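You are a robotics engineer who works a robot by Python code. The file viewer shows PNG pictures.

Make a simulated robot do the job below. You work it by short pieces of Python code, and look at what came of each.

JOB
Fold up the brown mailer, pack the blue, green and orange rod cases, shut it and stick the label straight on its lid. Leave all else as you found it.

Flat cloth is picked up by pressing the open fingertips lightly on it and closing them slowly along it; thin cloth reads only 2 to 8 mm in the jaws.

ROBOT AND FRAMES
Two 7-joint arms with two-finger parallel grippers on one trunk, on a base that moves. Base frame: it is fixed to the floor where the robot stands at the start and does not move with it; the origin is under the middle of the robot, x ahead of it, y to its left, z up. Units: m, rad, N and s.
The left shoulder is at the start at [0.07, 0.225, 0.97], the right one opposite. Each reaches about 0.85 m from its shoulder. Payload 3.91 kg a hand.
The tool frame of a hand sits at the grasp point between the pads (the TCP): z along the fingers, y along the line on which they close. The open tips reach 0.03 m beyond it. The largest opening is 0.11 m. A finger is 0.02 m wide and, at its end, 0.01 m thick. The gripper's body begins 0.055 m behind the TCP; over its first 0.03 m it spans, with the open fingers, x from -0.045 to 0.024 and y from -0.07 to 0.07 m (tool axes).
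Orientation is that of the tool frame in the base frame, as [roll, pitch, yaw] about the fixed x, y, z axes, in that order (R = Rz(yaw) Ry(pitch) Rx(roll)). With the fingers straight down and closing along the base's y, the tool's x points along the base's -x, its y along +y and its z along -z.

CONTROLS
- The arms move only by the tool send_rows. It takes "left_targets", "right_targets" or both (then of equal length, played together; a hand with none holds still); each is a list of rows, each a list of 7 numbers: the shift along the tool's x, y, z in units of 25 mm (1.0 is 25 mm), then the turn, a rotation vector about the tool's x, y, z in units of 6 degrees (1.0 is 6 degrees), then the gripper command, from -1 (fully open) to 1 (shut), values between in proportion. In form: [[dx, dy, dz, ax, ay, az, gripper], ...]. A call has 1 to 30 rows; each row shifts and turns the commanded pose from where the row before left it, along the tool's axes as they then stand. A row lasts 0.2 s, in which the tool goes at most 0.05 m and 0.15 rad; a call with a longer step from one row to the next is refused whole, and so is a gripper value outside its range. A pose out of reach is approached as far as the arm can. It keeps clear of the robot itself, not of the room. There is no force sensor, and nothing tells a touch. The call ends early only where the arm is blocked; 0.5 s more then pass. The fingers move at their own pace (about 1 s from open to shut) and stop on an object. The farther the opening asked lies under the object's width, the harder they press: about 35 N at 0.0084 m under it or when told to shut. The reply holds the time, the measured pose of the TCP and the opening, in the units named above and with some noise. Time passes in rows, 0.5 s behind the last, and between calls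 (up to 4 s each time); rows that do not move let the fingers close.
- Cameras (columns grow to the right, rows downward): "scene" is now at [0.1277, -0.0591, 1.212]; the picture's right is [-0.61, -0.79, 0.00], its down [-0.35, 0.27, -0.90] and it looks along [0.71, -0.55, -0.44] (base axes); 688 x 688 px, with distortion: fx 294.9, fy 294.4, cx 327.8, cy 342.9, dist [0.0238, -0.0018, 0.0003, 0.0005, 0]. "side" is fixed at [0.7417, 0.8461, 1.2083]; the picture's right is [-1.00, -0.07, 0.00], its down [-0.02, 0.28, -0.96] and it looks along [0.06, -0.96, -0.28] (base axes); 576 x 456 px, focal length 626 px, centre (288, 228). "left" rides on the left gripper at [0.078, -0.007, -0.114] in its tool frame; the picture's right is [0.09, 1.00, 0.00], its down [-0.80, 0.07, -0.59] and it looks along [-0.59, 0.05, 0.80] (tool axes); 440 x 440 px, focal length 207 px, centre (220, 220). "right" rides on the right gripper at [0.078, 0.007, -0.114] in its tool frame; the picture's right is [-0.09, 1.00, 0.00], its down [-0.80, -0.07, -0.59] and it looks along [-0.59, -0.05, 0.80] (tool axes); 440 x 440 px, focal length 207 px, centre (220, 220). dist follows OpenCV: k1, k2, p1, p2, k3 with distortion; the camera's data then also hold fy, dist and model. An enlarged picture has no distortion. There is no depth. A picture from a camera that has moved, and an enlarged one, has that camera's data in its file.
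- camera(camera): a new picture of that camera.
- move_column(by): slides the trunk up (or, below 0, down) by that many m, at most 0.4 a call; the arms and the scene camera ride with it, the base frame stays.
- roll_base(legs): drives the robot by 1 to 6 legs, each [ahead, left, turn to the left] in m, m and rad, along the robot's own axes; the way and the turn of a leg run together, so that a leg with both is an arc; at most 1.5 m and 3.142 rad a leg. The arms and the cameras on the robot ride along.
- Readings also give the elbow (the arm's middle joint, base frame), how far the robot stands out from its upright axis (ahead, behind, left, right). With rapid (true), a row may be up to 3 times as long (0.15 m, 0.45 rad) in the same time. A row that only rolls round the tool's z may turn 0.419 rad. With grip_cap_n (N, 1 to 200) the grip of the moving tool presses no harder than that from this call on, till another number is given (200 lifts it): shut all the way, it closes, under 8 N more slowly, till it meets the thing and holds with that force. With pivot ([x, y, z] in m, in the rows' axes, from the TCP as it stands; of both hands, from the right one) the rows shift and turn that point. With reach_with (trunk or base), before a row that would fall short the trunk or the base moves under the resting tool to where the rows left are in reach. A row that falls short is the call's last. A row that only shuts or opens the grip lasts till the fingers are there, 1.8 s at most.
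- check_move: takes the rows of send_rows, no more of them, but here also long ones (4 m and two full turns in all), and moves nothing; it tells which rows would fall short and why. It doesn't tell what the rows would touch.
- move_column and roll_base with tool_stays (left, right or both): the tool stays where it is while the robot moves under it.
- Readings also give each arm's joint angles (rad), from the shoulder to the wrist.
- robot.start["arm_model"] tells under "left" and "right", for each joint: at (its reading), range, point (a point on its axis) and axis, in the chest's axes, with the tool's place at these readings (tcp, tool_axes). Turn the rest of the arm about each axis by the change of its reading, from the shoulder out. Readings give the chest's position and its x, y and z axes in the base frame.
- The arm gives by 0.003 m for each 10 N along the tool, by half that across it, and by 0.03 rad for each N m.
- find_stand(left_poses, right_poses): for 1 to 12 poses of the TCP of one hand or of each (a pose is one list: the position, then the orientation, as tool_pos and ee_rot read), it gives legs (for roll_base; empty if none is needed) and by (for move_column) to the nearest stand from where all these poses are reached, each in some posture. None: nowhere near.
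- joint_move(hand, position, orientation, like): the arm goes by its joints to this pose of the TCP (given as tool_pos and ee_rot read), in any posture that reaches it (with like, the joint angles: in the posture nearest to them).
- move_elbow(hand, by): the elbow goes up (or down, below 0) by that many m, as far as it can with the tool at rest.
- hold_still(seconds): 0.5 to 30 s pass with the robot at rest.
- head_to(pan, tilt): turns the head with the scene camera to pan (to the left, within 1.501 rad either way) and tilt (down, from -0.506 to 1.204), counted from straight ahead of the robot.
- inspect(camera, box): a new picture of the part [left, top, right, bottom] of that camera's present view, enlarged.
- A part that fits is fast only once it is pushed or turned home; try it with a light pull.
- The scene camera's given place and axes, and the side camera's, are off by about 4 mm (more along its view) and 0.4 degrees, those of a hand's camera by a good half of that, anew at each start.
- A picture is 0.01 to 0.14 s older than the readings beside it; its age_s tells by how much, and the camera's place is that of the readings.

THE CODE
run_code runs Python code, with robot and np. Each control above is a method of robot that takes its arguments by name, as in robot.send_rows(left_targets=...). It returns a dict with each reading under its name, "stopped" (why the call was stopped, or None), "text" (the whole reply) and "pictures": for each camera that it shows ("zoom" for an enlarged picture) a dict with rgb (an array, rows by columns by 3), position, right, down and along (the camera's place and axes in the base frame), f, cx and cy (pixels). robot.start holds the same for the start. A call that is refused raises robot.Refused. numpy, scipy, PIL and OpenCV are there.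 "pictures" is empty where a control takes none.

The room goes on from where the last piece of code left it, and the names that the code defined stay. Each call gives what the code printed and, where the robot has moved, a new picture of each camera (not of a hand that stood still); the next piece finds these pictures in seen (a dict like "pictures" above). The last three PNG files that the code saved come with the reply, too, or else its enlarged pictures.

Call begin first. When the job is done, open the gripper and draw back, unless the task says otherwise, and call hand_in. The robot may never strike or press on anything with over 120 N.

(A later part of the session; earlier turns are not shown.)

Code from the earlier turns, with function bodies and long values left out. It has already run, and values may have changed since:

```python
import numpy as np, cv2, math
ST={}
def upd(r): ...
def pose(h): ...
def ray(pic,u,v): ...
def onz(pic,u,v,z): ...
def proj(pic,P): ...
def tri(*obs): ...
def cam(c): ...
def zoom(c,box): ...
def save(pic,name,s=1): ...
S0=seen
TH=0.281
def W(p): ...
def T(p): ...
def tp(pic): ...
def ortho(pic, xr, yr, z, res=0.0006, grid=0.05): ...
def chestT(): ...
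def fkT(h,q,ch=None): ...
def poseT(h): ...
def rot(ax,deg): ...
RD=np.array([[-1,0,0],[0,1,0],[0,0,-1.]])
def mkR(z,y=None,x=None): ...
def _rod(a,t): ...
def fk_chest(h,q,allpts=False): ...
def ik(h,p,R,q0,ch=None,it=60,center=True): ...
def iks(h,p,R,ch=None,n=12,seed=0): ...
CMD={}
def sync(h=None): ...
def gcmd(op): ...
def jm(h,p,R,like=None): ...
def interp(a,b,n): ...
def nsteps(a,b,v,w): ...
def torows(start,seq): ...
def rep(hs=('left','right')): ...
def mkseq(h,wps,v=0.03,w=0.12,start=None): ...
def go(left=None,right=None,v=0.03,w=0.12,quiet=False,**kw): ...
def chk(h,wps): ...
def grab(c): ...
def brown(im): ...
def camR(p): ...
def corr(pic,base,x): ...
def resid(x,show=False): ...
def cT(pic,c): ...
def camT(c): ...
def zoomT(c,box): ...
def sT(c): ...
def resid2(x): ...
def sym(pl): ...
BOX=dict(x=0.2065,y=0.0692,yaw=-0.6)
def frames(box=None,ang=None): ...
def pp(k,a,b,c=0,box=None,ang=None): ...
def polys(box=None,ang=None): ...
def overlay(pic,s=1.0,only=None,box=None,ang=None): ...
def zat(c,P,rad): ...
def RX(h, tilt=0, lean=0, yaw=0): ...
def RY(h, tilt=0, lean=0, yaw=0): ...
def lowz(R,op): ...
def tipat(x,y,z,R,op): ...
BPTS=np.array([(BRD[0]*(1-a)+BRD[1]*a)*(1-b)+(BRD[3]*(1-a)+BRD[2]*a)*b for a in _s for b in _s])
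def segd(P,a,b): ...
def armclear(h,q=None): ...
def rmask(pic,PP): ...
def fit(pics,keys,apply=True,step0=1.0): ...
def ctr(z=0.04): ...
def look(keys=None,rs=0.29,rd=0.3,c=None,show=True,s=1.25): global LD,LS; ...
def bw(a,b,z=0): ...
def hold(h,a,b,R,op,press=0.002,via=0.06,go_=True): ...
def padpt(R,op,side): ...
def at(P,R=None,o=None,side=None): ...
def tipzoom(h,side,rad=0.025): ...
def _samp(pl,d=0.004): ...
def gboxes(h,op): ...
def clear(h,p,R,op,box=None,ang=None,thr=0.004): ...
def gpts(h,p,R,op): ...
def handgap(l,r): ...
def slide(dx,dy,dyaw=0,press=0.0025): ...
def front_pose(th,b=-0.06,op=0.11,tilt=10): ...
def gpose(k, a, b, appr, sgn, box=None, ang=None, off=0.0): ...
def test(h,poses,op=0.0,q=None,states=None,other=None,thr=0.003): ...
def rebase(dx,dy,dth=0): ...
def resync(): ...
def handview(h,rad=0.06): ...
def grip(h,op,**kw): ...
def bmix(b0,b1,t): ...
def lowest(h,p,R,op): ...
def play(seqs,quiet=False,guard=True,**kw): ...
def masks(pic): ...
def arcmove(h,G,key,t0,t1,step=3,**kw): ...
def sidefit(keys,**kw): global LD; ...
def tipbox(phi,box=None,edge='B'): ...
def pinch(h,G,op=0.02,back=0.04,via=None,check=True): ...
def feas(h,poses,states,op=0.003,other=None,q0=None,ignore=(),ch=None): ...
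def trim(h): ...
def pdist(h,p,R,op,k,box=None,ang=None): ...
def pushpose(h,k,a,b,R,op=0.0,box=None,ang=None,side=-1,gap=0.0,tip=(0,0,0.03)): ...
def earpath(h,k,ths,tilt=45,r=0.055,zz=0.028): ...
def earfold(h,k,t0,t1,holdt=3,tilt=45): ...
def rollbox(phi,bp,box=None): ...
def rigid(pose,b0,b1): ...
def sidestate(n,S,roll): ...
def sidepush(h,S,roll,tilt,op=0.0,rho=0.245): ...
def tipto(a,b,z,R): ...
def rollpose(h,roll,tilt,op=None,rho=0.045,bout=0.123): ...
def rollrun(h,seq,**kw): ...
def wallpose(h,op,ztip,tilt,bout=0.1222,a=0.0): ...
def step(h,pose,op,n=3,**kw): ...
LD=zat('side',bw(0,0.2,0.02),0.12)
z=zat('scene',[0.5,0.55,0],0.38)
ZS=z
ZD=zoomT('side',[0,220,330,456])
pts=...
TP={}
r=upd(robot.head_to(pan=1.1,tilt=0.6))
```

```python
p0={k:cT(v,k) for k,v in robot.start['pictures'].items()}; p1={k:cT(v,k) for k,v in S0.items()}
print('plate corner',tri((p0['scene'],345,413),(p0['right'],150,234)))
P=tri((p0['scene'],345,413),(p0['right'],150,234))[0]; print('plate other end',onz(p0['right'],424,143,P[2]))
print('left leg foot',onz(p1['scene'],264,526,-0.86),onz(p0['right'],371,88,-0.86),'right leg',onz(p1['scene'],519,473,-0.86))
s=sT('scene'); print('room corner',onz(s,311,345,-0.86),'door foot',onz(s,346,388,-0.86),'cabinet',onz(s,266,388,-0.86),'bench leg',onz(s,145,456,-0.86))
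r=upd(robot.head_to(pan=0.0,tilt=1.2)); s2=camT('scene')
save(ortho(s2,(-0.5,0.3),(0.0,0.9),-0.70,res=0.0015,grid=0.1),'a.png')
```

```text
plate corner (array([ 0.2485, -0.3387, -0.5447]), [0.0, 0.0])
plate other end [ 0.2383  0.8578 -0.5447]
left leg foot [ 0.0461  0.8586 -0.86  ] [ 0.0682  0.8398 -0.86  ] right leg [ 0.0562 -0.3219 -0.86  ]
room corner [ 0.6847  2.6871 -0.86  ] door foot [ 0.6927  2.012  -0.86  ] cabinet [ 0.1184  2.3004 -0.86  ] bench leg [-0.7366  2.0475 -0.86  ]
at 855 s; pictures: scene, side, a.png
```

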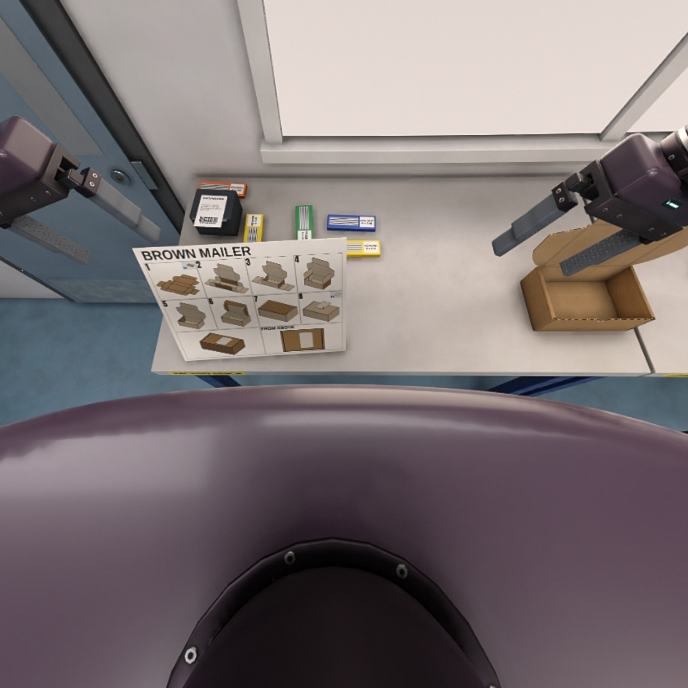

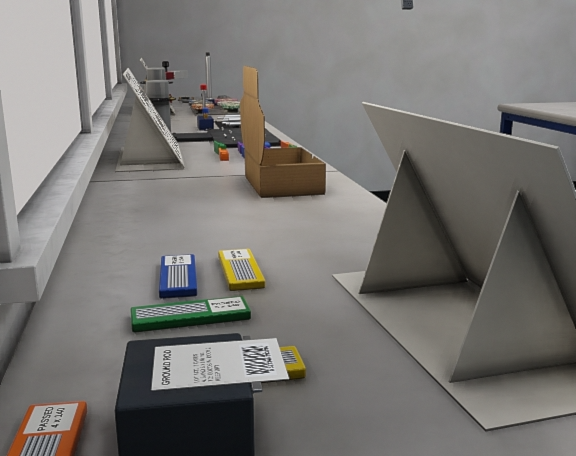

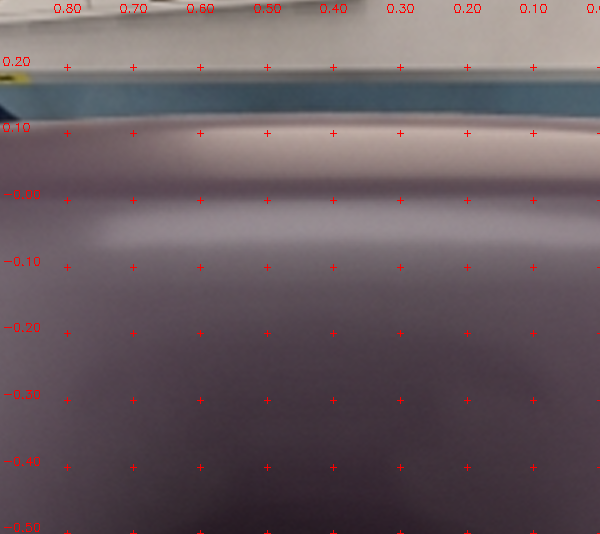

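```python
def chestat(x,y,hd,z): return np.array([x,y,z]),rot('z',hd)
def obst(h,q,ch):
    P,R,pts,_=fkT(h,q,ch)
    b=min(segd(BPTS,pts[1],pts[3])-0.07,segd(BPTS,pts[3],pts[4])-0.055,segd(BPTS,pts[4],pts[6])-0.055,segd(BPTS,pts[6],P-0.06*R[:,2])-0.07)
    w=min(0.69-pts[3][0]-0.075,0.69-pts[4][0]-0.06,0.69-pts[5][0]-0.055)
    return round(float(b),3),round(float(w),3)
def stand(h,poses,ch,n=6):
    out=[]
    for q,m,el in iks(h,*poses[0],ch=ch,n=n):
        ms=[];os=[];ok=True
        for p,R in poses:
            q,e,m,_=ik(h,p,R,q,ch,it=25); ms.append(m); os.append(obst(h,q,ch)); ok&=e<0.002
        if ok: out.append((round(float(min(ms)),2),min(o[0] for o in os),min(o[1] for o in os),q.round(2).tolist()))
    return sorted(out,reverse=True)[:1]
CASE={'blue':(0.4855,0.370,-2.5),'green':(0.472,0.517,87),'orange':(0.619,0.789,-3)}   # yaw of the width direction
def casepose(name,tilt,flip):
    x,y,yw=CASE[name]; R=rot('z',yw)@rot('x',tilt)@rot('z',flip*90)@RD
    return tipat(x,y,0.002,R,0.05),R
up=np.array([0,0,0.12])
for name in('blue','green'):
  for st in((-0.17,0.12,0,0.42),(-0.17,0.25,0,0.45),(-0.2,0.1,30,0.42)):
    for h in('left','right'):
      for tilt,flip in((0,1),(0,-1)) if name=='blue' else((0,-1),(20,-1),(20,1)):
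        if name=='green': tilt=-tilt
        p,R=casepose(name,tilt,flip); r=stand(h,[(p,R),(p+up,R)],chestat(*st),n=4)
        if r: print(name,st,h,tilt,flip,R[:,2].round(1),R[:,0].round(1),r)
```

```text
blue (-0.17, 0.12, 0, 0.42) left 0 1 [ 0.  0. -1.] [-0. -1.  0.] [(0.1, -0.01, 0.15, [0.87, 0.04, -0.01, 1.03, 0.1, -1.91, 1.41])]
blue (-0.17, 0.12, 0, 0.42) left 0 -1 [ 0.  0. -1.] [0. 1. 0.] [(0.07, -0.048, 0.149, [0.98, -0.01, 0.33, 0.86, -0.89, -1.94, -0.94])]
blue (-0.17, 0.25, 0, 0.45) left 0 1 [ 0.  0. -1.] [-0. -1.  0.] [(0.19, -0.046, 0.15, [0.87, -0.14, -0.1, 0.93, -0.04, -1.81, 1.74])]
blue (-0.17, 0.25, 0, 0.45) left 0 -1 [ 0.  0. -1.] [0. 1. 0.] [(0.21, -0.032, 0.149, [1.0, -0.13, 0.12, 0.71, -0.92, -1.79, -0.66])]
green (-0.17, 0.12, 0, 0.42) left 0 -1 [ 0.  0. -1.] [-1.   0.1  0. ] [(0.12, -0.047, 0.163, [0.99, 0.22, 0.41, 0.81, -0.79, -1.89, 0.3])]
green (-0.17, 0.12, 0, 0.42) left -20 -1 [ 0.3 -0.  -0.9] [-0.9  0.  -0.3] [(0.3, -0.05, 0.238, [0.72, 0.1, 0.55, 1.29, -0.77, -1.71, 0.17])]
green (-0.17, 0.12, 0, 0.42) left -20 1 [ 0.3 -0.  -0.9] [ 0.9 -0.   0.3] [(0.29, -0.051, 0.238, [0.73, 0.17, 0.14, 1.25, 0.96, -1.72, 1.95])]
green (-0.17, 0.25, 0, 0.45) left 0 -1 [ 0.  0. -1.] [-1.   0.1  0. ] [(0.11, -0.048, 0.163, [0.86, 0.01, 0.3, 0.97, -0.76, -1.9, 0.47])]
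green (-0.17, 0.25, 0, 0.45) left -20 -1 [ 0.3 -0.  -0.9] [-0.9  0.  -0.3] [(0.34, -0.053, 0.238, [0.58, -0.01, 0.29, 1.41, -0.75, -1.66, 0.43])]
green (-0.17, 0.25, 0, 0.45) left -20 1 [ 0.3 -0.  -0.9] [ 0.9 -0.   0.3] [(0.19, -0.052, 0.238, [0.62, 0.04, -0.11, 1.35, 1.03, -1.67, 2.16])]
at 855 s; pictures: none, as the robot has not moved
```

```python
def placepose(level,tilt,flip):
    R=rot('z',BOX['yaw'])@rot('x',tilt)@rot('z',flip*90)@RD; P=bw(0.003,0)
    return tipat(P[0],P[1],0.0022+0.014*level+0.003,R,0.05),R
for st in((-0.17,0.2,50,0.42),(-0.19,0.18,35,0.42),(-0.19,0.22,60,0.40)):
  ch=chestat(*st)
  for tilt,flip in((0,1),(0,-1),(15,1),(15,-1)):
    out=[]
    for name in('blue','green','box'):
        p,R=casepose(name,tilt,flip) if name!='box' else placepose(0,tilt,flip)
        r=stand('right',[(p,R),(p+up,R)],ch,n=5); out.append(r[0] if r else None)
    print(st,tilt,flip,*out,sep='\n   ')
```

```text
(-0.17, 0.2, 50, 0.42)
   0
   1
   (0.16, 0.134, 0.15, [2.03, -0.06, 2.39, 1.37, 0.88, 0.6, 2.73])
   (0.08, 0.045, 0.154, [1.01, 0.06, 0.39, 0.79, -0.98, -1.93, -1.52])
   (0.34, 0.301, 0.33, [-0.47, 2.23, -2.07, 1.99, 0.89, 0.35, 0.81])
(-0.17, 0.2, 50, 0.42)
   0
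   -1
   (0.1, 0.204, 0.149, [1.83, 0.86, -2.05, 1.22, -1.36, 0.26, -1.87])
   (0.1, 0.048, 0.163, [0.93, 0.05, 0.29, 0.92, -0.63, -1.91, 1.32])
   (0.36, 0.301, 0.326, [-0.55, 2.2, -2.05, 1.98, 0.96, 0.32, -2.3])
(-0.17, 0.2, 50, 0.42)
   15
   1
   (0.24, 0.14, 0.151, [2.05, -0.01, 2.32, 1.48, 1.02, 0.31, 2.64])
   None
   (0.22, 0.301, 0.338, [-0.15, 2.11, -2.34, 1.73, 1.1, 0.61, 0.92])
(-0.17, 0.2, 50, 0.42)
   15
   -1
   (0.21, 0.218, 0.152, [1.63, 1.14, -1.71, 1.42, -1.26, 0.13, -1.93])
   None
   (0.23, 0.301, 0.337, [-0.21, 2.08, -2.33, 1.72, 1.17, 0.58, -2.2])
(-0.19, 0.18, 35, 0.42)
   0
   1
   (0.1, 0.149, 0.15, [1.02, -0.01, 0.31, 0.77, -0.94, -1.91, -0.16])
   None
   (0.4, 0.377, 0.354, [2.22, 0.54, 1.61, 2.11, 0.95, 0.28, 1.01])
(-0.19, 0.18, 35, 0.42)
   0
   -1
   (0.11, 0.108, 0.149, [0.96, 0.04, -0.21, 0.89, 0.66, -1.9, 1.68])
   None
   None
(-0.19, 0.18, 35, 0.42)
   15
   1
   (0.24, 0.213, 0.152, [1.64, 0.53, -1.78, 0.91, -1.23, 0.28, 1.09])
   None
   (0.38, 0.382, 0.378, [2.42, 0.75, 1.5, 1.91, 1.08, 0.52, 1.02])
(-0.19, 0.18, 35, 0.42)
   15
   -1
   (0.31, 0.209, 0.152, [1.69, 0.52, -1.91, 0.95, -1.16, 0.36, -1.99])
   None
   (0.14, 0.382, 0.42, [-0.46, 2.42, -1.66, 1.95, 0.8, 0.62, -2.23])
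(-0.19, 0.22, 60, 0.4)
   0
   1
   (0.26, 0.122, 0.15, [2.12, 0.14, 2.24, 1.49, 0.86, 0.6, 2.57])
   (0.05, 0.11, 0.163, [1.8, 0.71, -2.08, 0.88, -1.41, 0.36, -0.32])
   (0.06, 0.25, 0.315, [-0.53, 1.82, -2.45, 1.67, 1.4, 0.2, 1.06])
(-0.19, 0.22, 60, 0.4)
   0
   -1
   (0.12, 0.182, 0.149, [-0.67, 2.26, 0.09, 1.48, -0.9, 0.58, -1.66])
   None
   (0.05, 0.25, 0.314, [-0.56, 1.81, -2.44, 1.67, 1.42, 0.19, -2.08])
(-0.19, 0.22, 60, 0.4)
   15
   1
   (0.3, 0.215, 0.152, [-0.35, 2.01, -0.07, 1.61, -0.82, 0.46, 1.4])
   None
   None
(-0.19, 0.22, 60, 0.4)
   15
   -1
   (0.31, 0.214, 0.152, [-0.35, 2.06, -0.13, 1.62, -0.74, 0.49, -1.69])
   None
   None
at 855 s; pictures: none, as the robot has not moved
```

```python
S1=(-0.175,0.20,42,0.43); ch=chestat(*S1)
for name,tilt,flip in(('blue',15,1),('green',-20,-1)):
    p,R=casepose(name,tilt,flip); q=np.array([1.64,0.53,-1.78,0.91,-1.23,0.28,1.09 if name=='blue' else 0.0])
    for pp_ in(p,p+up):
        q,e,m,pts=ik('right',pp_,R,q,ch); print(name,q.round(2),round(e,4),round(m,2),obst('right',q,ch))
def heading(): return math.degrees(ST['robot x, y, heading'][2]-TH)
def drive(x,y,hd,order='move'):
    c=T(ST['chest position']); h0=heading(); d=np.array([x-c[0],y-c[1],0]); legs=[]
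    turn=[0,0,math.radians(hd-h0)]
    if order=='turn':
        l=rot('z',-hd)@d; legs=[turn,[l[0],l[1],0]]
    else:
        l=rot('z',-h0)@d; legs=[[l[0],l[1],0],turn]
    legs=[[float(v) for v in l] for l in legs if np.abs(l).max()>0.004]
    r=upd(robot.roll_base(legs=legs))
    if r['stopped']: print('STOP',r['stopped'])
    resync(); print('chest',T(ST['chest position']),round(heading(),1))
def column(z):
    upd(robot.move_column(by=float(z-T(ST['chest position'])[2]))); resync()
sync(); print(CMD['left'][0],CMD['right'][0])
```

```text
blue [ 1.28  0.8  -1.57  1.07 -1.07  0.06  1.04] 0.0 0.4 (0.233, 0.152)
blue [ 1.65  0.87 -1.78  1.25 -1.2   0.2   1.2 ] 0.0 0.27 (0.218, 0.152)
green [ 0.93  0.13 -0.54  0.69 -0.73 -1.27  1.81] 0.0 0.53 (0.074, 0.229)
green [ 0.89  0.06 -0.22  1.01 -0.63 -1.68  1.52] 0.0 0.33 (0.064, 0.238)
[0.049  0.7154 0.4609] [0.0364 0.1753 0.4569]
at 855 s; pictures: none, as the robot has not moved
```

```python
drive(-0.30,0.20,42); drive(S1[0],S1[1],42); column(0.44)
upd(robot.head_to(pan=-0.45,tilt=0.85))
p,R=casepose('blue',15,1)
q=ik('right',p+[0,0,0.12],R,[1.65,0.87,-1.78,1.25,-1.2,0.2,1.2])[0]
jm('right',p+[0,0.04,0.13],R,q); grip('right',0.085,grip_cap_n=40)
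zr=zat('right',[0.485,0.37,0.014],0.12)
save(ortho(zr,(0.38,0.58),(0.25,0.50),0.014,res=0.0003,grid=0.02),'a.png')
```

```text
chest [-0.2981  0.2102  0.56  ] 41.4
chest [-0.1723  0.1993  0.56  ] 42.1
r p [0.4853 0.4011 0.163 ] err mm [ 0.1 -1.1 -0.1] deg [-0.2  0.1 -0.1] open 0.0849 jm 0.30(j5)
at 873 s; pictures: scene, right, left, side, a.png
```

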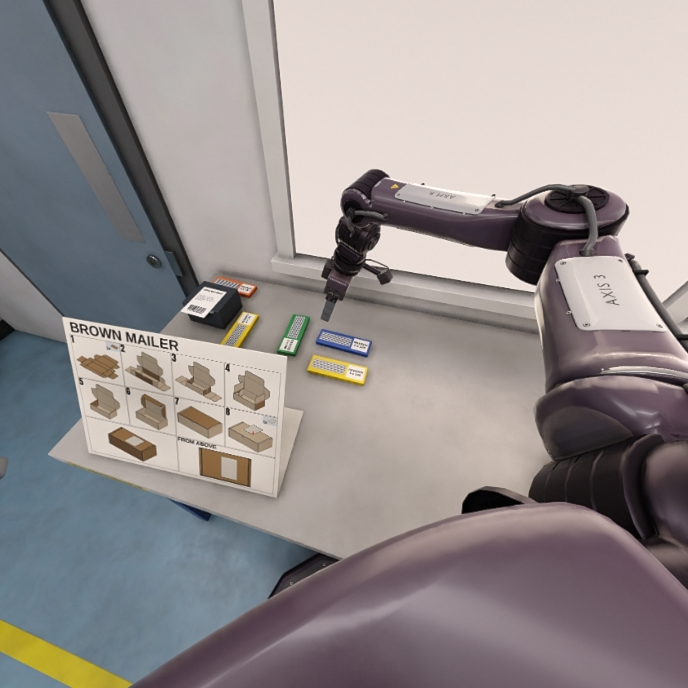

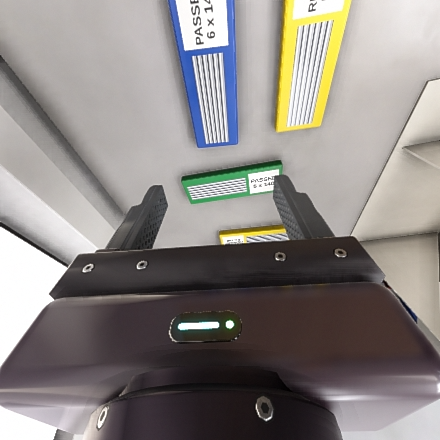

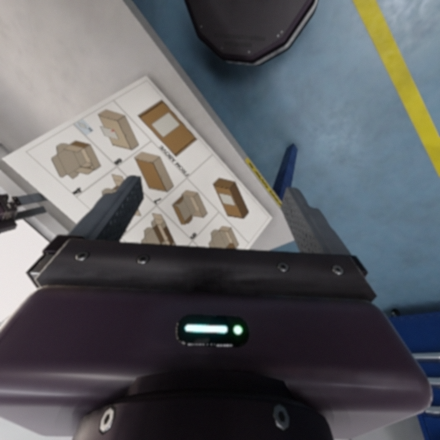

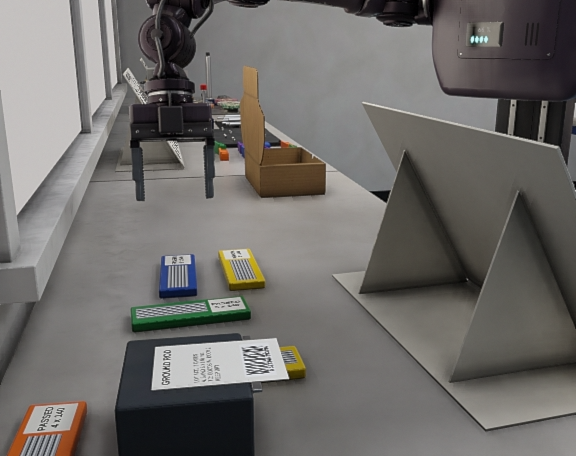

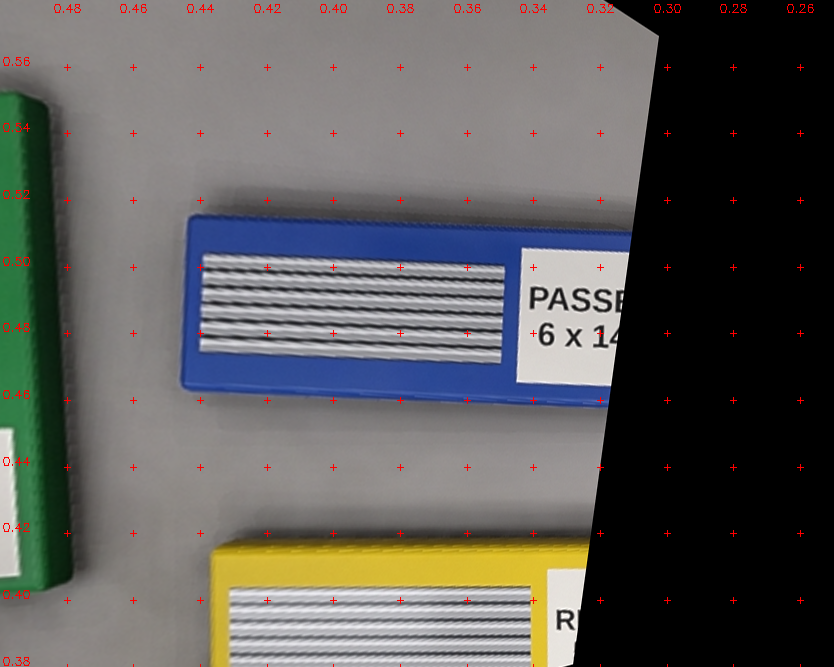

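```python
def pick(h,name,tilt,flip,lift=0.12):
    p,R=casepose(name,tilt,flip)
    go(**{h:[(p+[0,0,0.06],R,0.076),(p+[0,0,0.02],)]},quiet=True); go(**{h:(p,)},v=0.005)
    grip(h,0.0,grip_cap_n=40); assert 0.045<ST[h+'_opening']<0.056
    go(**{h:(p+[0,0,0.02],)},v=0.005,quiet=True); go(**{h:(p+[0,0,lift],)},v=0.02)
CASE['blue']=(0.4864,0.3695,-2.2)
pick('right','blue',15,1)
```

```text
r p [0.4835 0.3617 0.033 ] err mm [-2.6 -0.  -0.1] deg [-0.2 -0.   0.1] open 0.0755 jm 0.56(j5)
r p [0.4851 0.3616 0.0327] err mm [-1.  -0.1 -0.4] deg [-0.4  0.   0.2] open 0.0535 jm 0.56(j5)
r p [0.4863 0.3615 0.1515] err mm [ 0.2 -0.2 -1.6] deg [-0.4  0.1  0.1] open 0.0535 jm 0.31(j5)
at 880 s; pictures: scene, right, side
```

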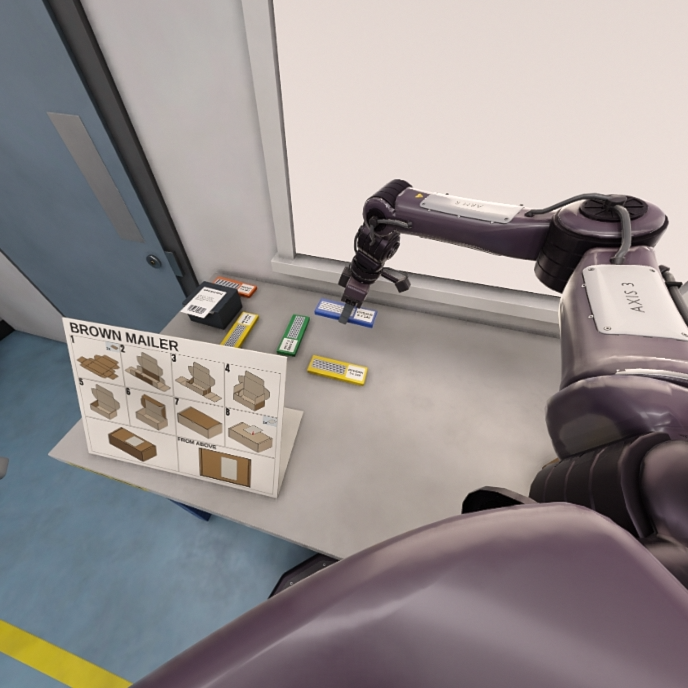

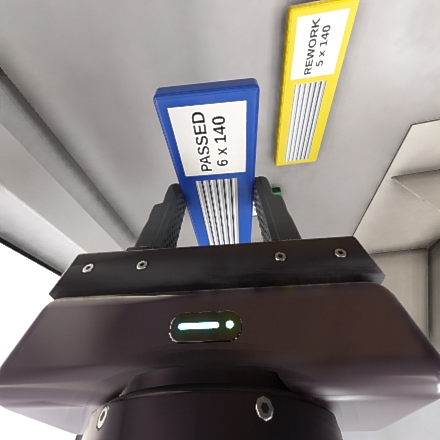

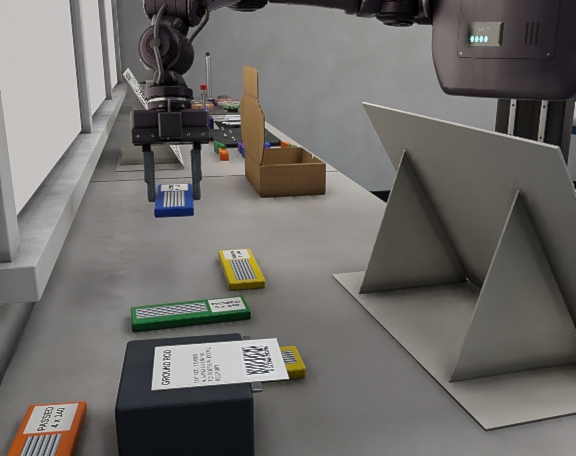

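```python
go(right=([0.25,0.25,0.18],rot('z',30)@CMD['right'][1]),v=0.025)
drive(-0.33,0.08,0); drive(-0.32,-0.10,0)
upd(robot.head_to(pan=-0.15,tilt=0.9))
def placepose(level,tilt,a=-0.004):
    R=rot('z',BOX['yaw'])@RX('right',tilt); P=bw(a,0)
    return tipat(P[0],P[1],0.0022+0.0145*level+0.002,R,0.05),R
look(['x','y','yaw'],show=False,c=ctr(0.1)); print(BOX)
p,R=placepose(0,15); print(clear('right',p,R,0.075,thr=0.015))
go(right=(p+[0,0,0.12],R),v=0.025); print(ST['right_joint angles'],T(ST['right_elbow']))
save(np.hstack([overlay(LS)[150:606],overlay(LD)]),'a.png')
```

```text
r p [0.2497 0.2512 0.1809] err mm [-0.3  1.2  0.9] deg [-0.1  0.2 -0.1] open 0.0535 jm 0.16(j5)
chest [-0.329   0.0781  0.433 ] 0.2
chest [-0.3223 -0.1046  0.4331] 0.1
fit {'x': 0.2006, 'y': -0.2333, 'yaw': 0.7} cost 3707
{'x': np.float64(0.20055), 'y': np.float64(-0.2333), 'yaw': np.float64(0.65625)}
{'tip+:base': 1.9, 'tip-:base': 1.9, 'body:F': 14.1, 'tip+:table': 3.8, 'tip-:table': 3.8}
r p [ 0.1973 -0.2419  0.1545] err mm [ 0.6 -0.8 -0.8] deg [-0.   0.  -0.4] open 0.0535 jm 0.30(j5)
[1.698, 0.686, -1.841, 1.602, -1.166, 0.25, 0.939] [-0.0154 -0.5028  0.4639]
at 897 s; pictures: scene, right, left, side, a.png
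```

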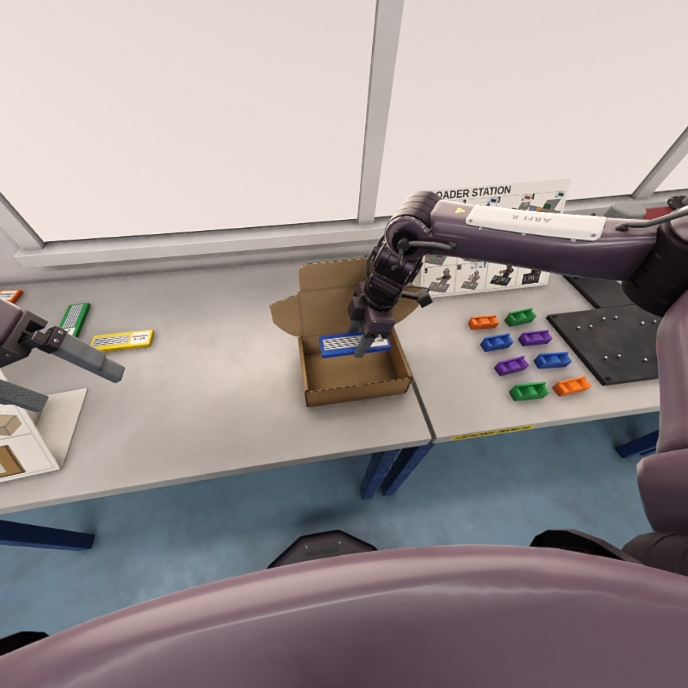

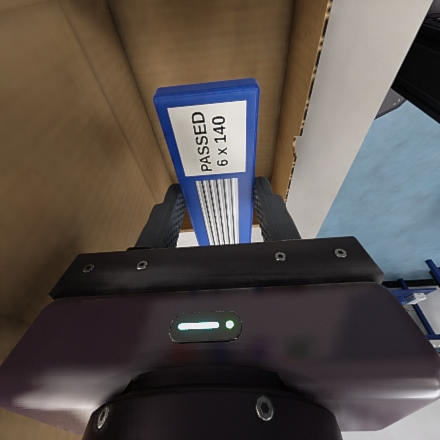

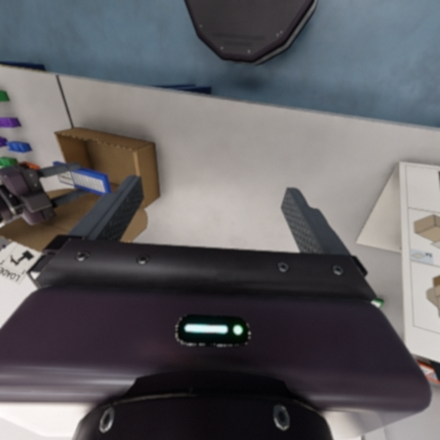

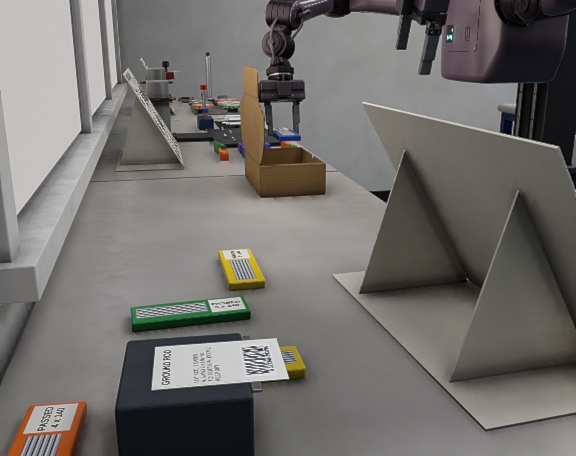

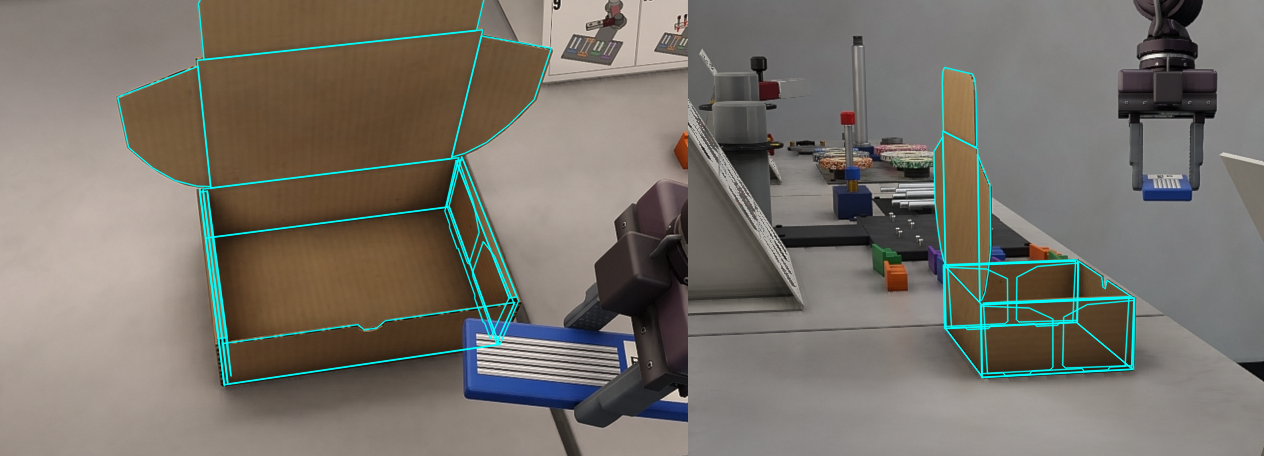

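```python
def place(p,R):
    go(right=(p+[0,0,0.015],R),v=0.015,quiet=True); go(right=(p+[0,0,-0.0005],),v=0.003)
    grip('right',0.07); go(right=(p+[0,0,0.03],),v=0.008,quiet=True); go(right=[(p+[0,0,0.11],),(p+[-0.16,-0.02,0.15],)],quiet=True)
place(p,R)
z=zat('scene',bw(0,0,0.04),0.15); save(z,'a.png',0.8)
```

```text
r p [ 0.1991 -0.2419  0.0353] err mm [ 2.4 -0.8  0.5] deg [-0.2  0.  -0.4] open 0.0535 jm 0.50(j5)
r p [ 0.1975 -0.2405  0.0352] err mm [0.8 0.6 0.4] deg [-0.2 -0.1  0.1] open 0.0697 jm 0.50(j5)
at 905 s; pictures: scene, right, side, a.png
```

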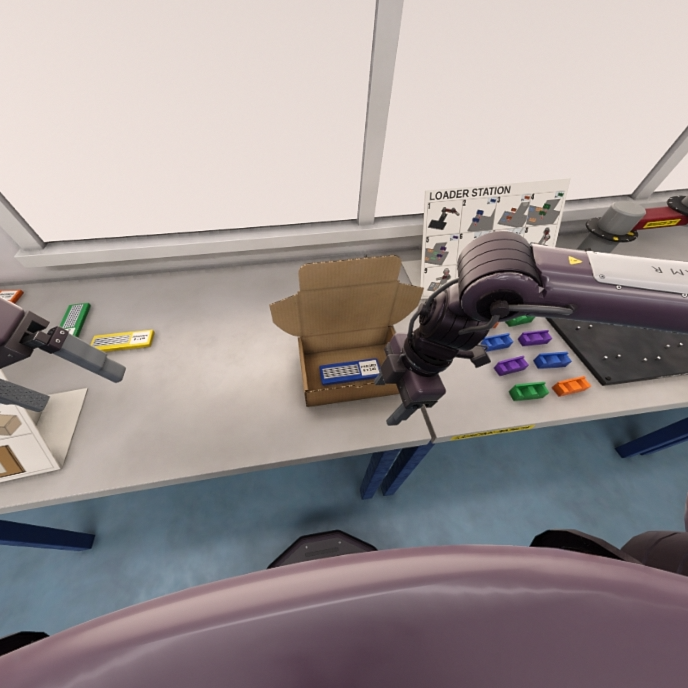

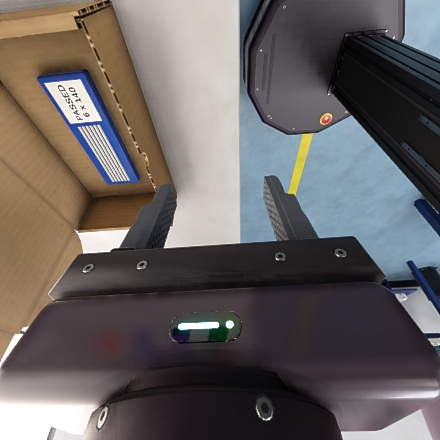

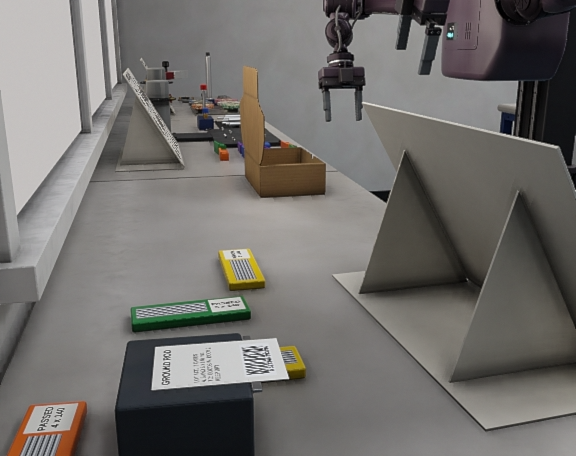

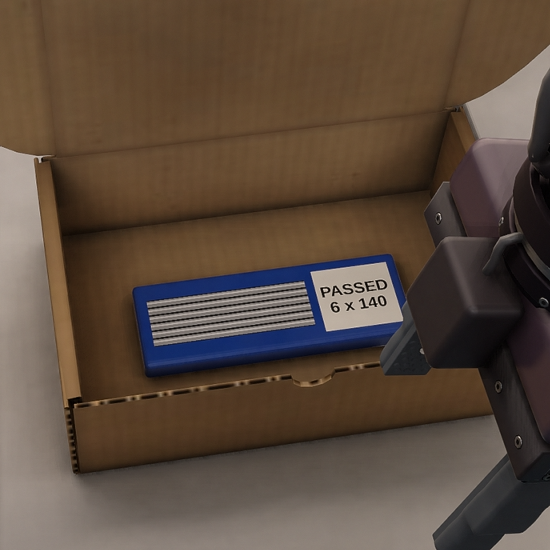

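```python
drive(-0.31,0.20,42); drive(S1[0],S1[1]+0.01,42)
upd(robot.head_to(pan=-0.3,tilt=0.85))
p,R=casepose('green',-20,-1)
q=np.array(ST['right_joint angles']); cur=CMD['right']
way=[(np.array([0.42,0.30,0.18]),rot('z',-30)@RX('right',15)),(p+[0,0,0.13],R),(p,R)]
for w_ in way:
    for a,b in interp(cur,w_,4):
        q,e,m,pts=ik('right',a,b,q,it=15)
    cur=w_; print(q.round(2),round(e,4),round(m,2),obst('right',q,None))
chk('right',way)
```

```text
chest [-0.3108  0.2018  0.4361] 39.9
chest [-0.1747  0.2108  0.4377] 42.5
[ 1.68  1.22 -1.71  1.81 -1.27 -0.04  1.85] 0.0 0.19 (0.168, 0.24)
[ 1.53  0.23 -1.58  0.71 -1.43 -0.34  2.82] 0.0 0.04 (0.148, 0.235)
[ 1.09  0.18 -0.89  0.57 -1.05 -0.97  2.24] 0.0 0.42 (0.08, 0.214)
every row is in reach
at 916 s; pictures: scene, right, left, side
```

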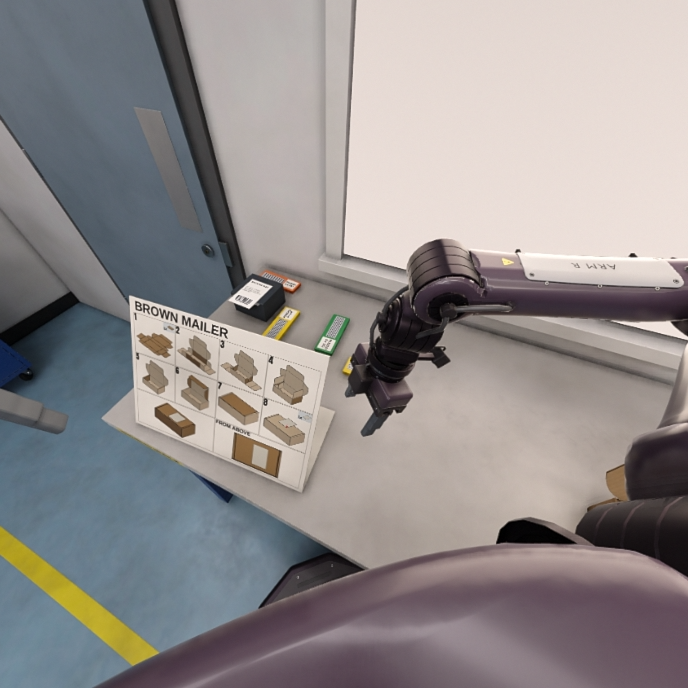

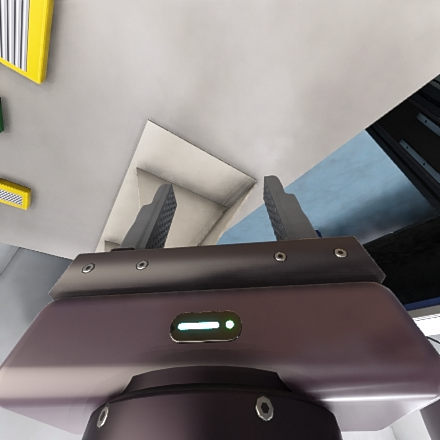

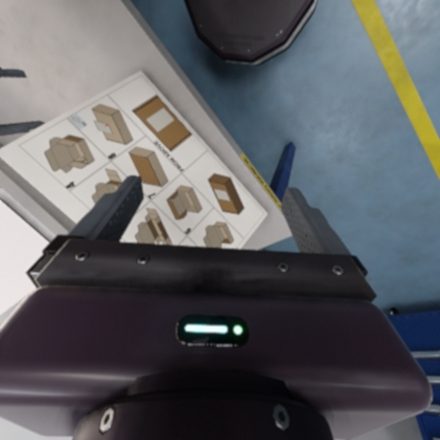

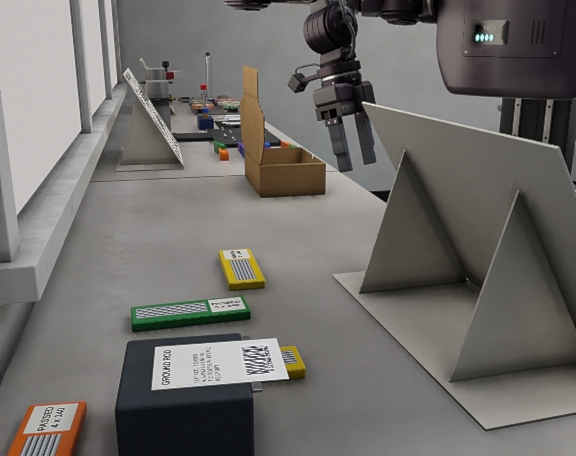

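```python
print(CMD['right'][0])
go(right=[(CMD['right'][0]+[0.06,-0.05,0],None,0.085),way[0],(way[1][0]+[0,0,-0.03],way[1][1])],v=0.025); print(armclear('right'),ST['right_joint angles'])
zr=zat('right',[0.472,0.517,0.014],0.12)
save(ortho(zr,(0.37,0.57),(0.42,0.62),0.014,res=0.0003,grid=0.02),'a.png')
```

```text
[0.1976 0.3351 0.1843]
r p [0.463  0.5156 0.1328] err mm [ 1.2 -1.9 -0.2] deg [-0.3 -0.1 -0.2] open 0.0852 jm 0.11(j7)
0.1345114485404924 [1.545, 0.234, -1.731, 0.757, -1.349, -0.241, 2.89]
at 921 s; pictures: scene, right, side, a.png
```

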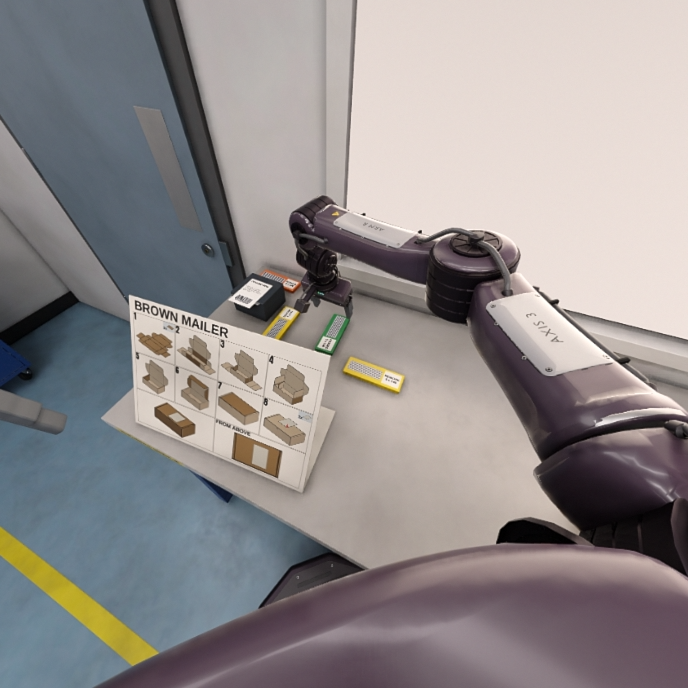

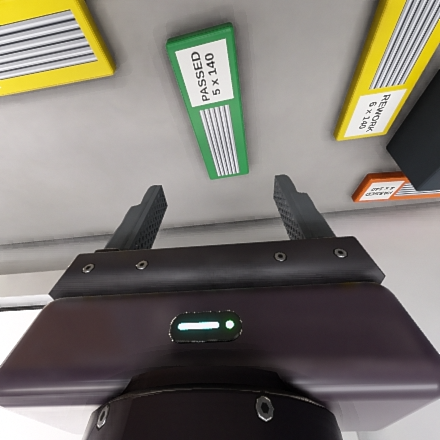

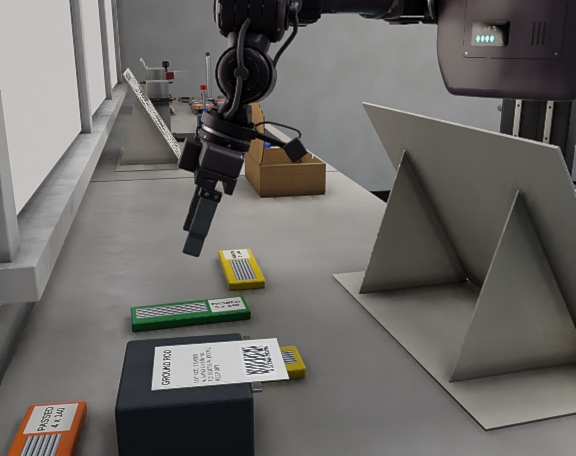

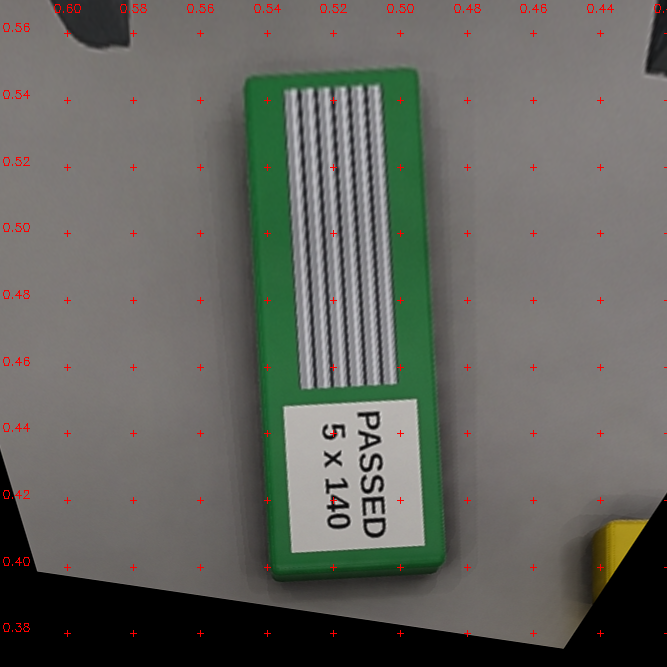

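```python
CASE['green']=(0.4744,0.5167,93.1)
pick('right','green',-20,-1,lift=0.10); print(armclear('right'))
R=CMD['right'][1]
go(right=[([0.43,0.30,0.17],rot('z',55)@R),([0.27,0.22,0.18],rot('z',86.9+32)@R)],v=0.02,w=0.1); print(ST['right_joint angles'])
```

```text
r p [0.4634 0.5173 0.0333] err mm [-0.8  1.1  0.3] deg [-0.1 -0.1 -0.1] open 0.0766 jm 0.29(j7)
r p [0.4636 0.5171 0.0342] err mm [-0.5  1.   1.2] deg [-0.3 -0.1 -0.2] open 0.0532 jm 0.29(j7)
r p [0.4622 0.5139 0.135 ] err mm [-2.  -2.3  2. ] deg [-0.2  0.1 -0. ] open 0.0532 jm 0.14(j5)
0.14354441012919428
r p [0.2708 0.2211 0.1802] err mm [0.8 1.1 0.2] deg [-0.1 -0.2  0.1] open 0.0532 jm 0.17(j5)
[1.593, 1.632, -1.604, 2.29, -1.3, 0.218, 0.864]
at 935 s; pictures: scene, right, side
```

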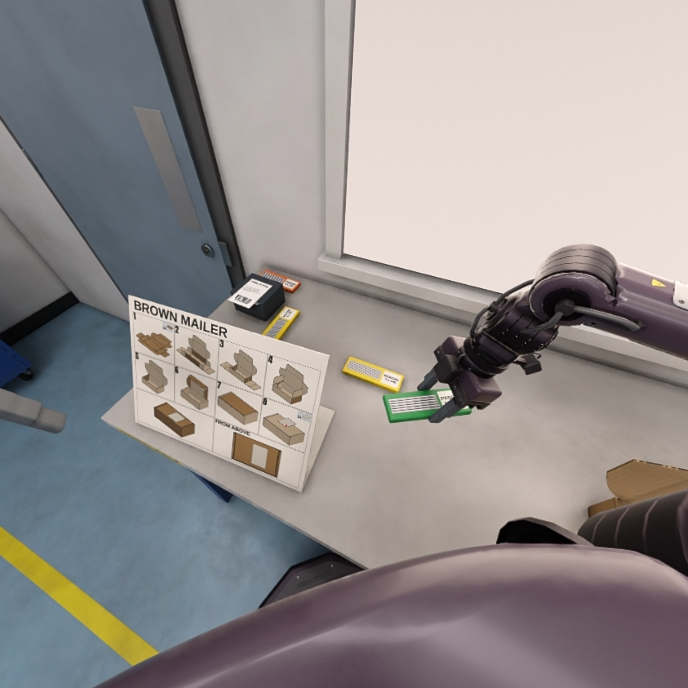

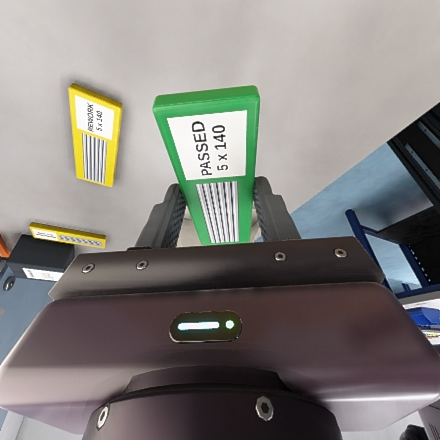

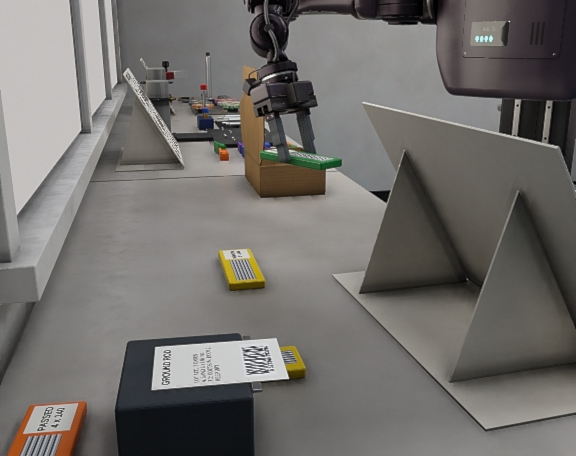

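```python
drive(-0.33,0.08,0); drive(-0.32,-0.10,0)
upd(robot.head_to(pan=-0.15,tilt=0.9))
b0=dict(BOX); look(['x','y','yaw'],show=False,c=ctr(0.1)); assert abs(BOX['x']-b0['x'])<0.004 and abs(BOX['y']-b0['y'])<0.004
p,R=placepose(1,20,a=-0.004); p[2]+=0.001
go(right=(p+[0,0,0.11],R),v=0.025)
place(p,R)
z=zat('scene',bw(0,0,0.04),0.15); save(z,'a.png',0.8)
```

```text
chest [-0.3331  0.0769  0.4344] -1.3
chest [-0.3181 -0.1002  0.4344] 0.2
fit {'x': 0.2006, 'y': -0.2331, 'yaw': 0.5} cost 6939
r p [ 0.1983 -0.2438  0.1612] err mm [ 1.7 -0.4  0.5] deg [-0.1 -0.2 -0.3] open 0.0532 jm 0.18(j5)
r p [ 0.196  -0.2433  0.0506] err mm [-0.6  0.   0.4] deg [-0.  -0.2 -0.2] open 0.0532 jm 0.39(j5)
r p [ 0.1971 -0.2432  0.0493] err mm [ 0.5  0.1 -0.9] deg [-0.2 -0.  -0.2] open 0.0705 jm 0.39(j5)
at 956 s; pictures: scene, right, left, side, a.png
```

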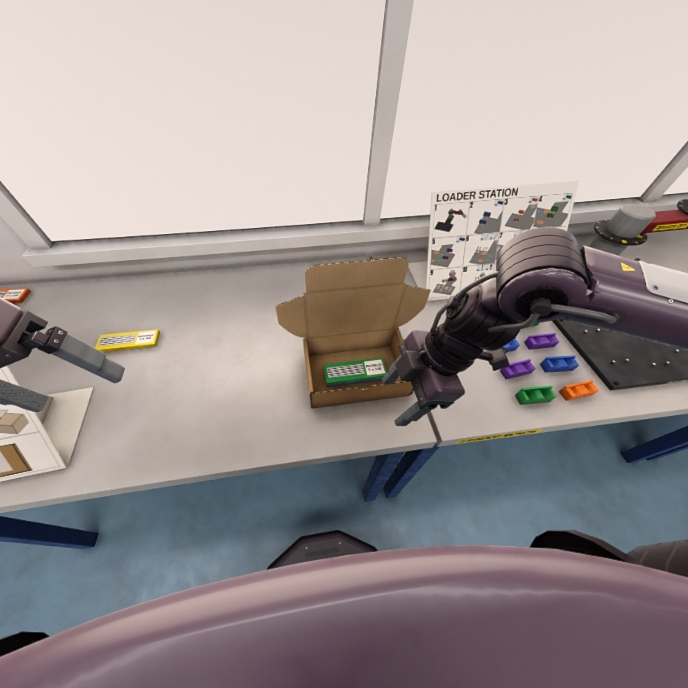

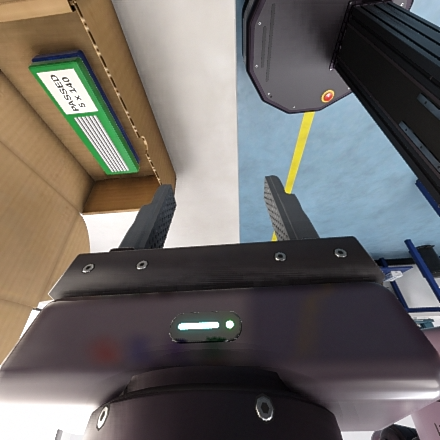

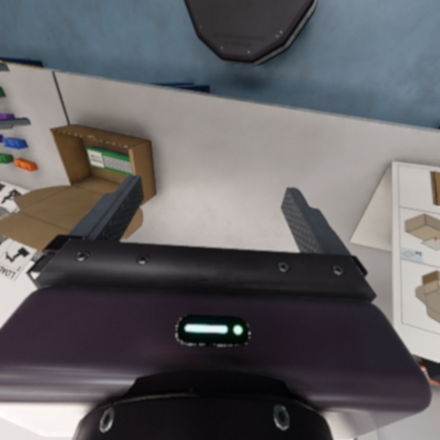

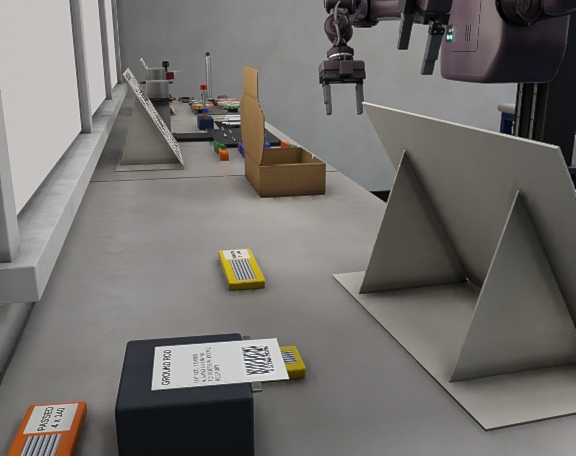

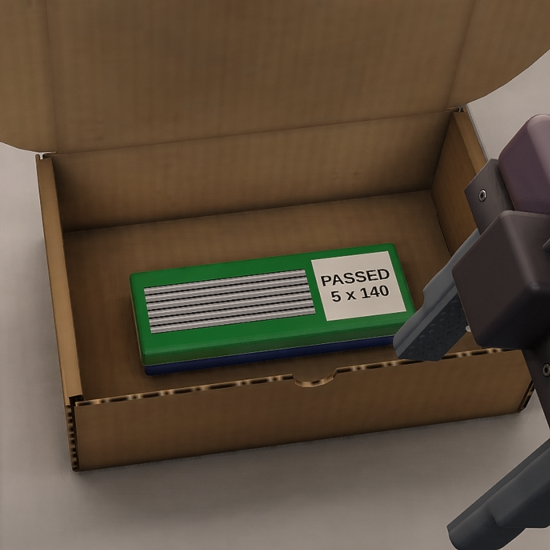

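```python
print('or yaw',np.degrees(np.arctan2(*(TP['orBL']-TP['orBR'])[:2])))
res=[]
for st in((0.20,1.20,-50,0.43),(0.30,1.20,-65,0.43),(0.33,1.20,-85,0.43),(0.25,1.22,-30,0.43)):
  ch=chestat(*st)
  for tilt,flip in((0,1),(0,-1),(-15,1),(-15,-1),(15,1)):
    p,R=casepose('orange',tilt,flip)
    for q7 in(-2,0,2):
        q=np.array([1.5,0.7,-1.7,1.2,-1.1,0.2,q7]); o=[]
        for pp_ in(p,p+up): q,e,m,pts=ik('right',pp_,R,q,ch,it=40); o.append((e,m,obst('right',q,ch)))
        if max(x[0] for x in o)<0.002:
            print(st,tilt,flip,q.round(2),[(round(x[1],2),x[2]) for x in o],pts[3].round(2)); break
```

```text
or yaw 3.4797756188845144
(0.2, 1.2, -50, 0.43) 0 -1 [ 0.79 -0.39 -0.24  1.01 -0.27 -1.89  1.46] [(np.float64(0.1), (0.047, 0.016)), (np.float64(0.01), (0.066, 0.016))] [0.3  0.92 0.25]
(0.2, 1.2, -50, 0.43) -15 1 [ 0.79 -0.34 -0.41  1.05 -0.63 -1.88 -1.26] [(np.float64(0.12), (0.056, 0.013)), (np.float64(0.06), (0.057, 0.013))] [0.29 0.91 0.25]
(0.2, 1.2, -50, 0.43) -15 -1 [ 0.77 -0.29 -0.59  1.12 -0.12 -1.86  1.48] [(np.float64(0.14), (0.04, 0.013)), (np.float64(0.11), (0.047, 0.013))] [0.28 0.9  0.24]
(0.3, 1.2, -65, 0.43) 0 1 [ 1.78 -0.3  -2.03  0.97 -1.24  0.46  0.21] [(np.float64(0.05), (0.111, 0.011)), (np.float64(0.11), (0.16, 0.016))] [0.34 0.84 0.48]
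(0.3, 1.2, -65, 0.43) -15 1 [ 1.8  -0.34 -1.99  1.09 -1.31  0.18  0.34] [(np.float64(0.08), (0.097, 0.01)), (np.float64(0.06), (0.166, 0.011))] [0.35 0.85 0.49]
(0.3, 1.2, -65, 0.43) -15 -1 [ 0.64 -0.3  -0.8   1.34  0.05 -1.92  1.26] [(np.float64(0.12), (0.076, 0.013)), (np.float64(0.09), (0.078, 0.013))] [0.29 0.92 0.21]
(0.25, 1.22, -30, 0.43) 0 1 [ 1.84  0.56 -2.04  1.5  -1.26  0.25  0.45] [(np.float64(0.24), (0.111, 0.011)), (np.float64(0.2), (0.145, 0.016))] [0.35 0.74 0.49]
(0.25, 1.22, -30, 0.43) 0 -1 [ 1.93  0.52 -2.18  1.52 -1.16  0.33 -2.64] [(np.float64(0.29), (0.132, 0.015)), (np.float64(0.31), (0.152, 0.016))] [0.35 0.75 0.51]
(0.25, 1.22, -30, 0.43) -15 1 [ 1.91  0.42 -2.14  1.58 -1.3   0.1   0.63] [(np.float64(0.18), (0.125, 0.0)), (np.float64(0.16), (0.156, 0.011))] [0.38 0.77 0.51]
(0.25, 1.22, -30, 0.43) -15 -1 [ 1.96  0.39 -2.21  1.59 -1.24  0.14 -2.48] [(np.float64(0.29), (0.138, 0.003)), (np.float64(0.22), (0.159, 0.013))] [0.38 0.77 0.53]
(0.25, 1.22, -30, 0.43) 15 1 [ 1.78  0.63 -2.    1.37 -1.23  0.49  0.28] [(np.float64(0.28), (0.106, 0.017)), (np.float64(0.23), (0.137, 0.019))] [0.33 0.73 0.48]
at 956 s; pictures: none, as the robot has not moved
```

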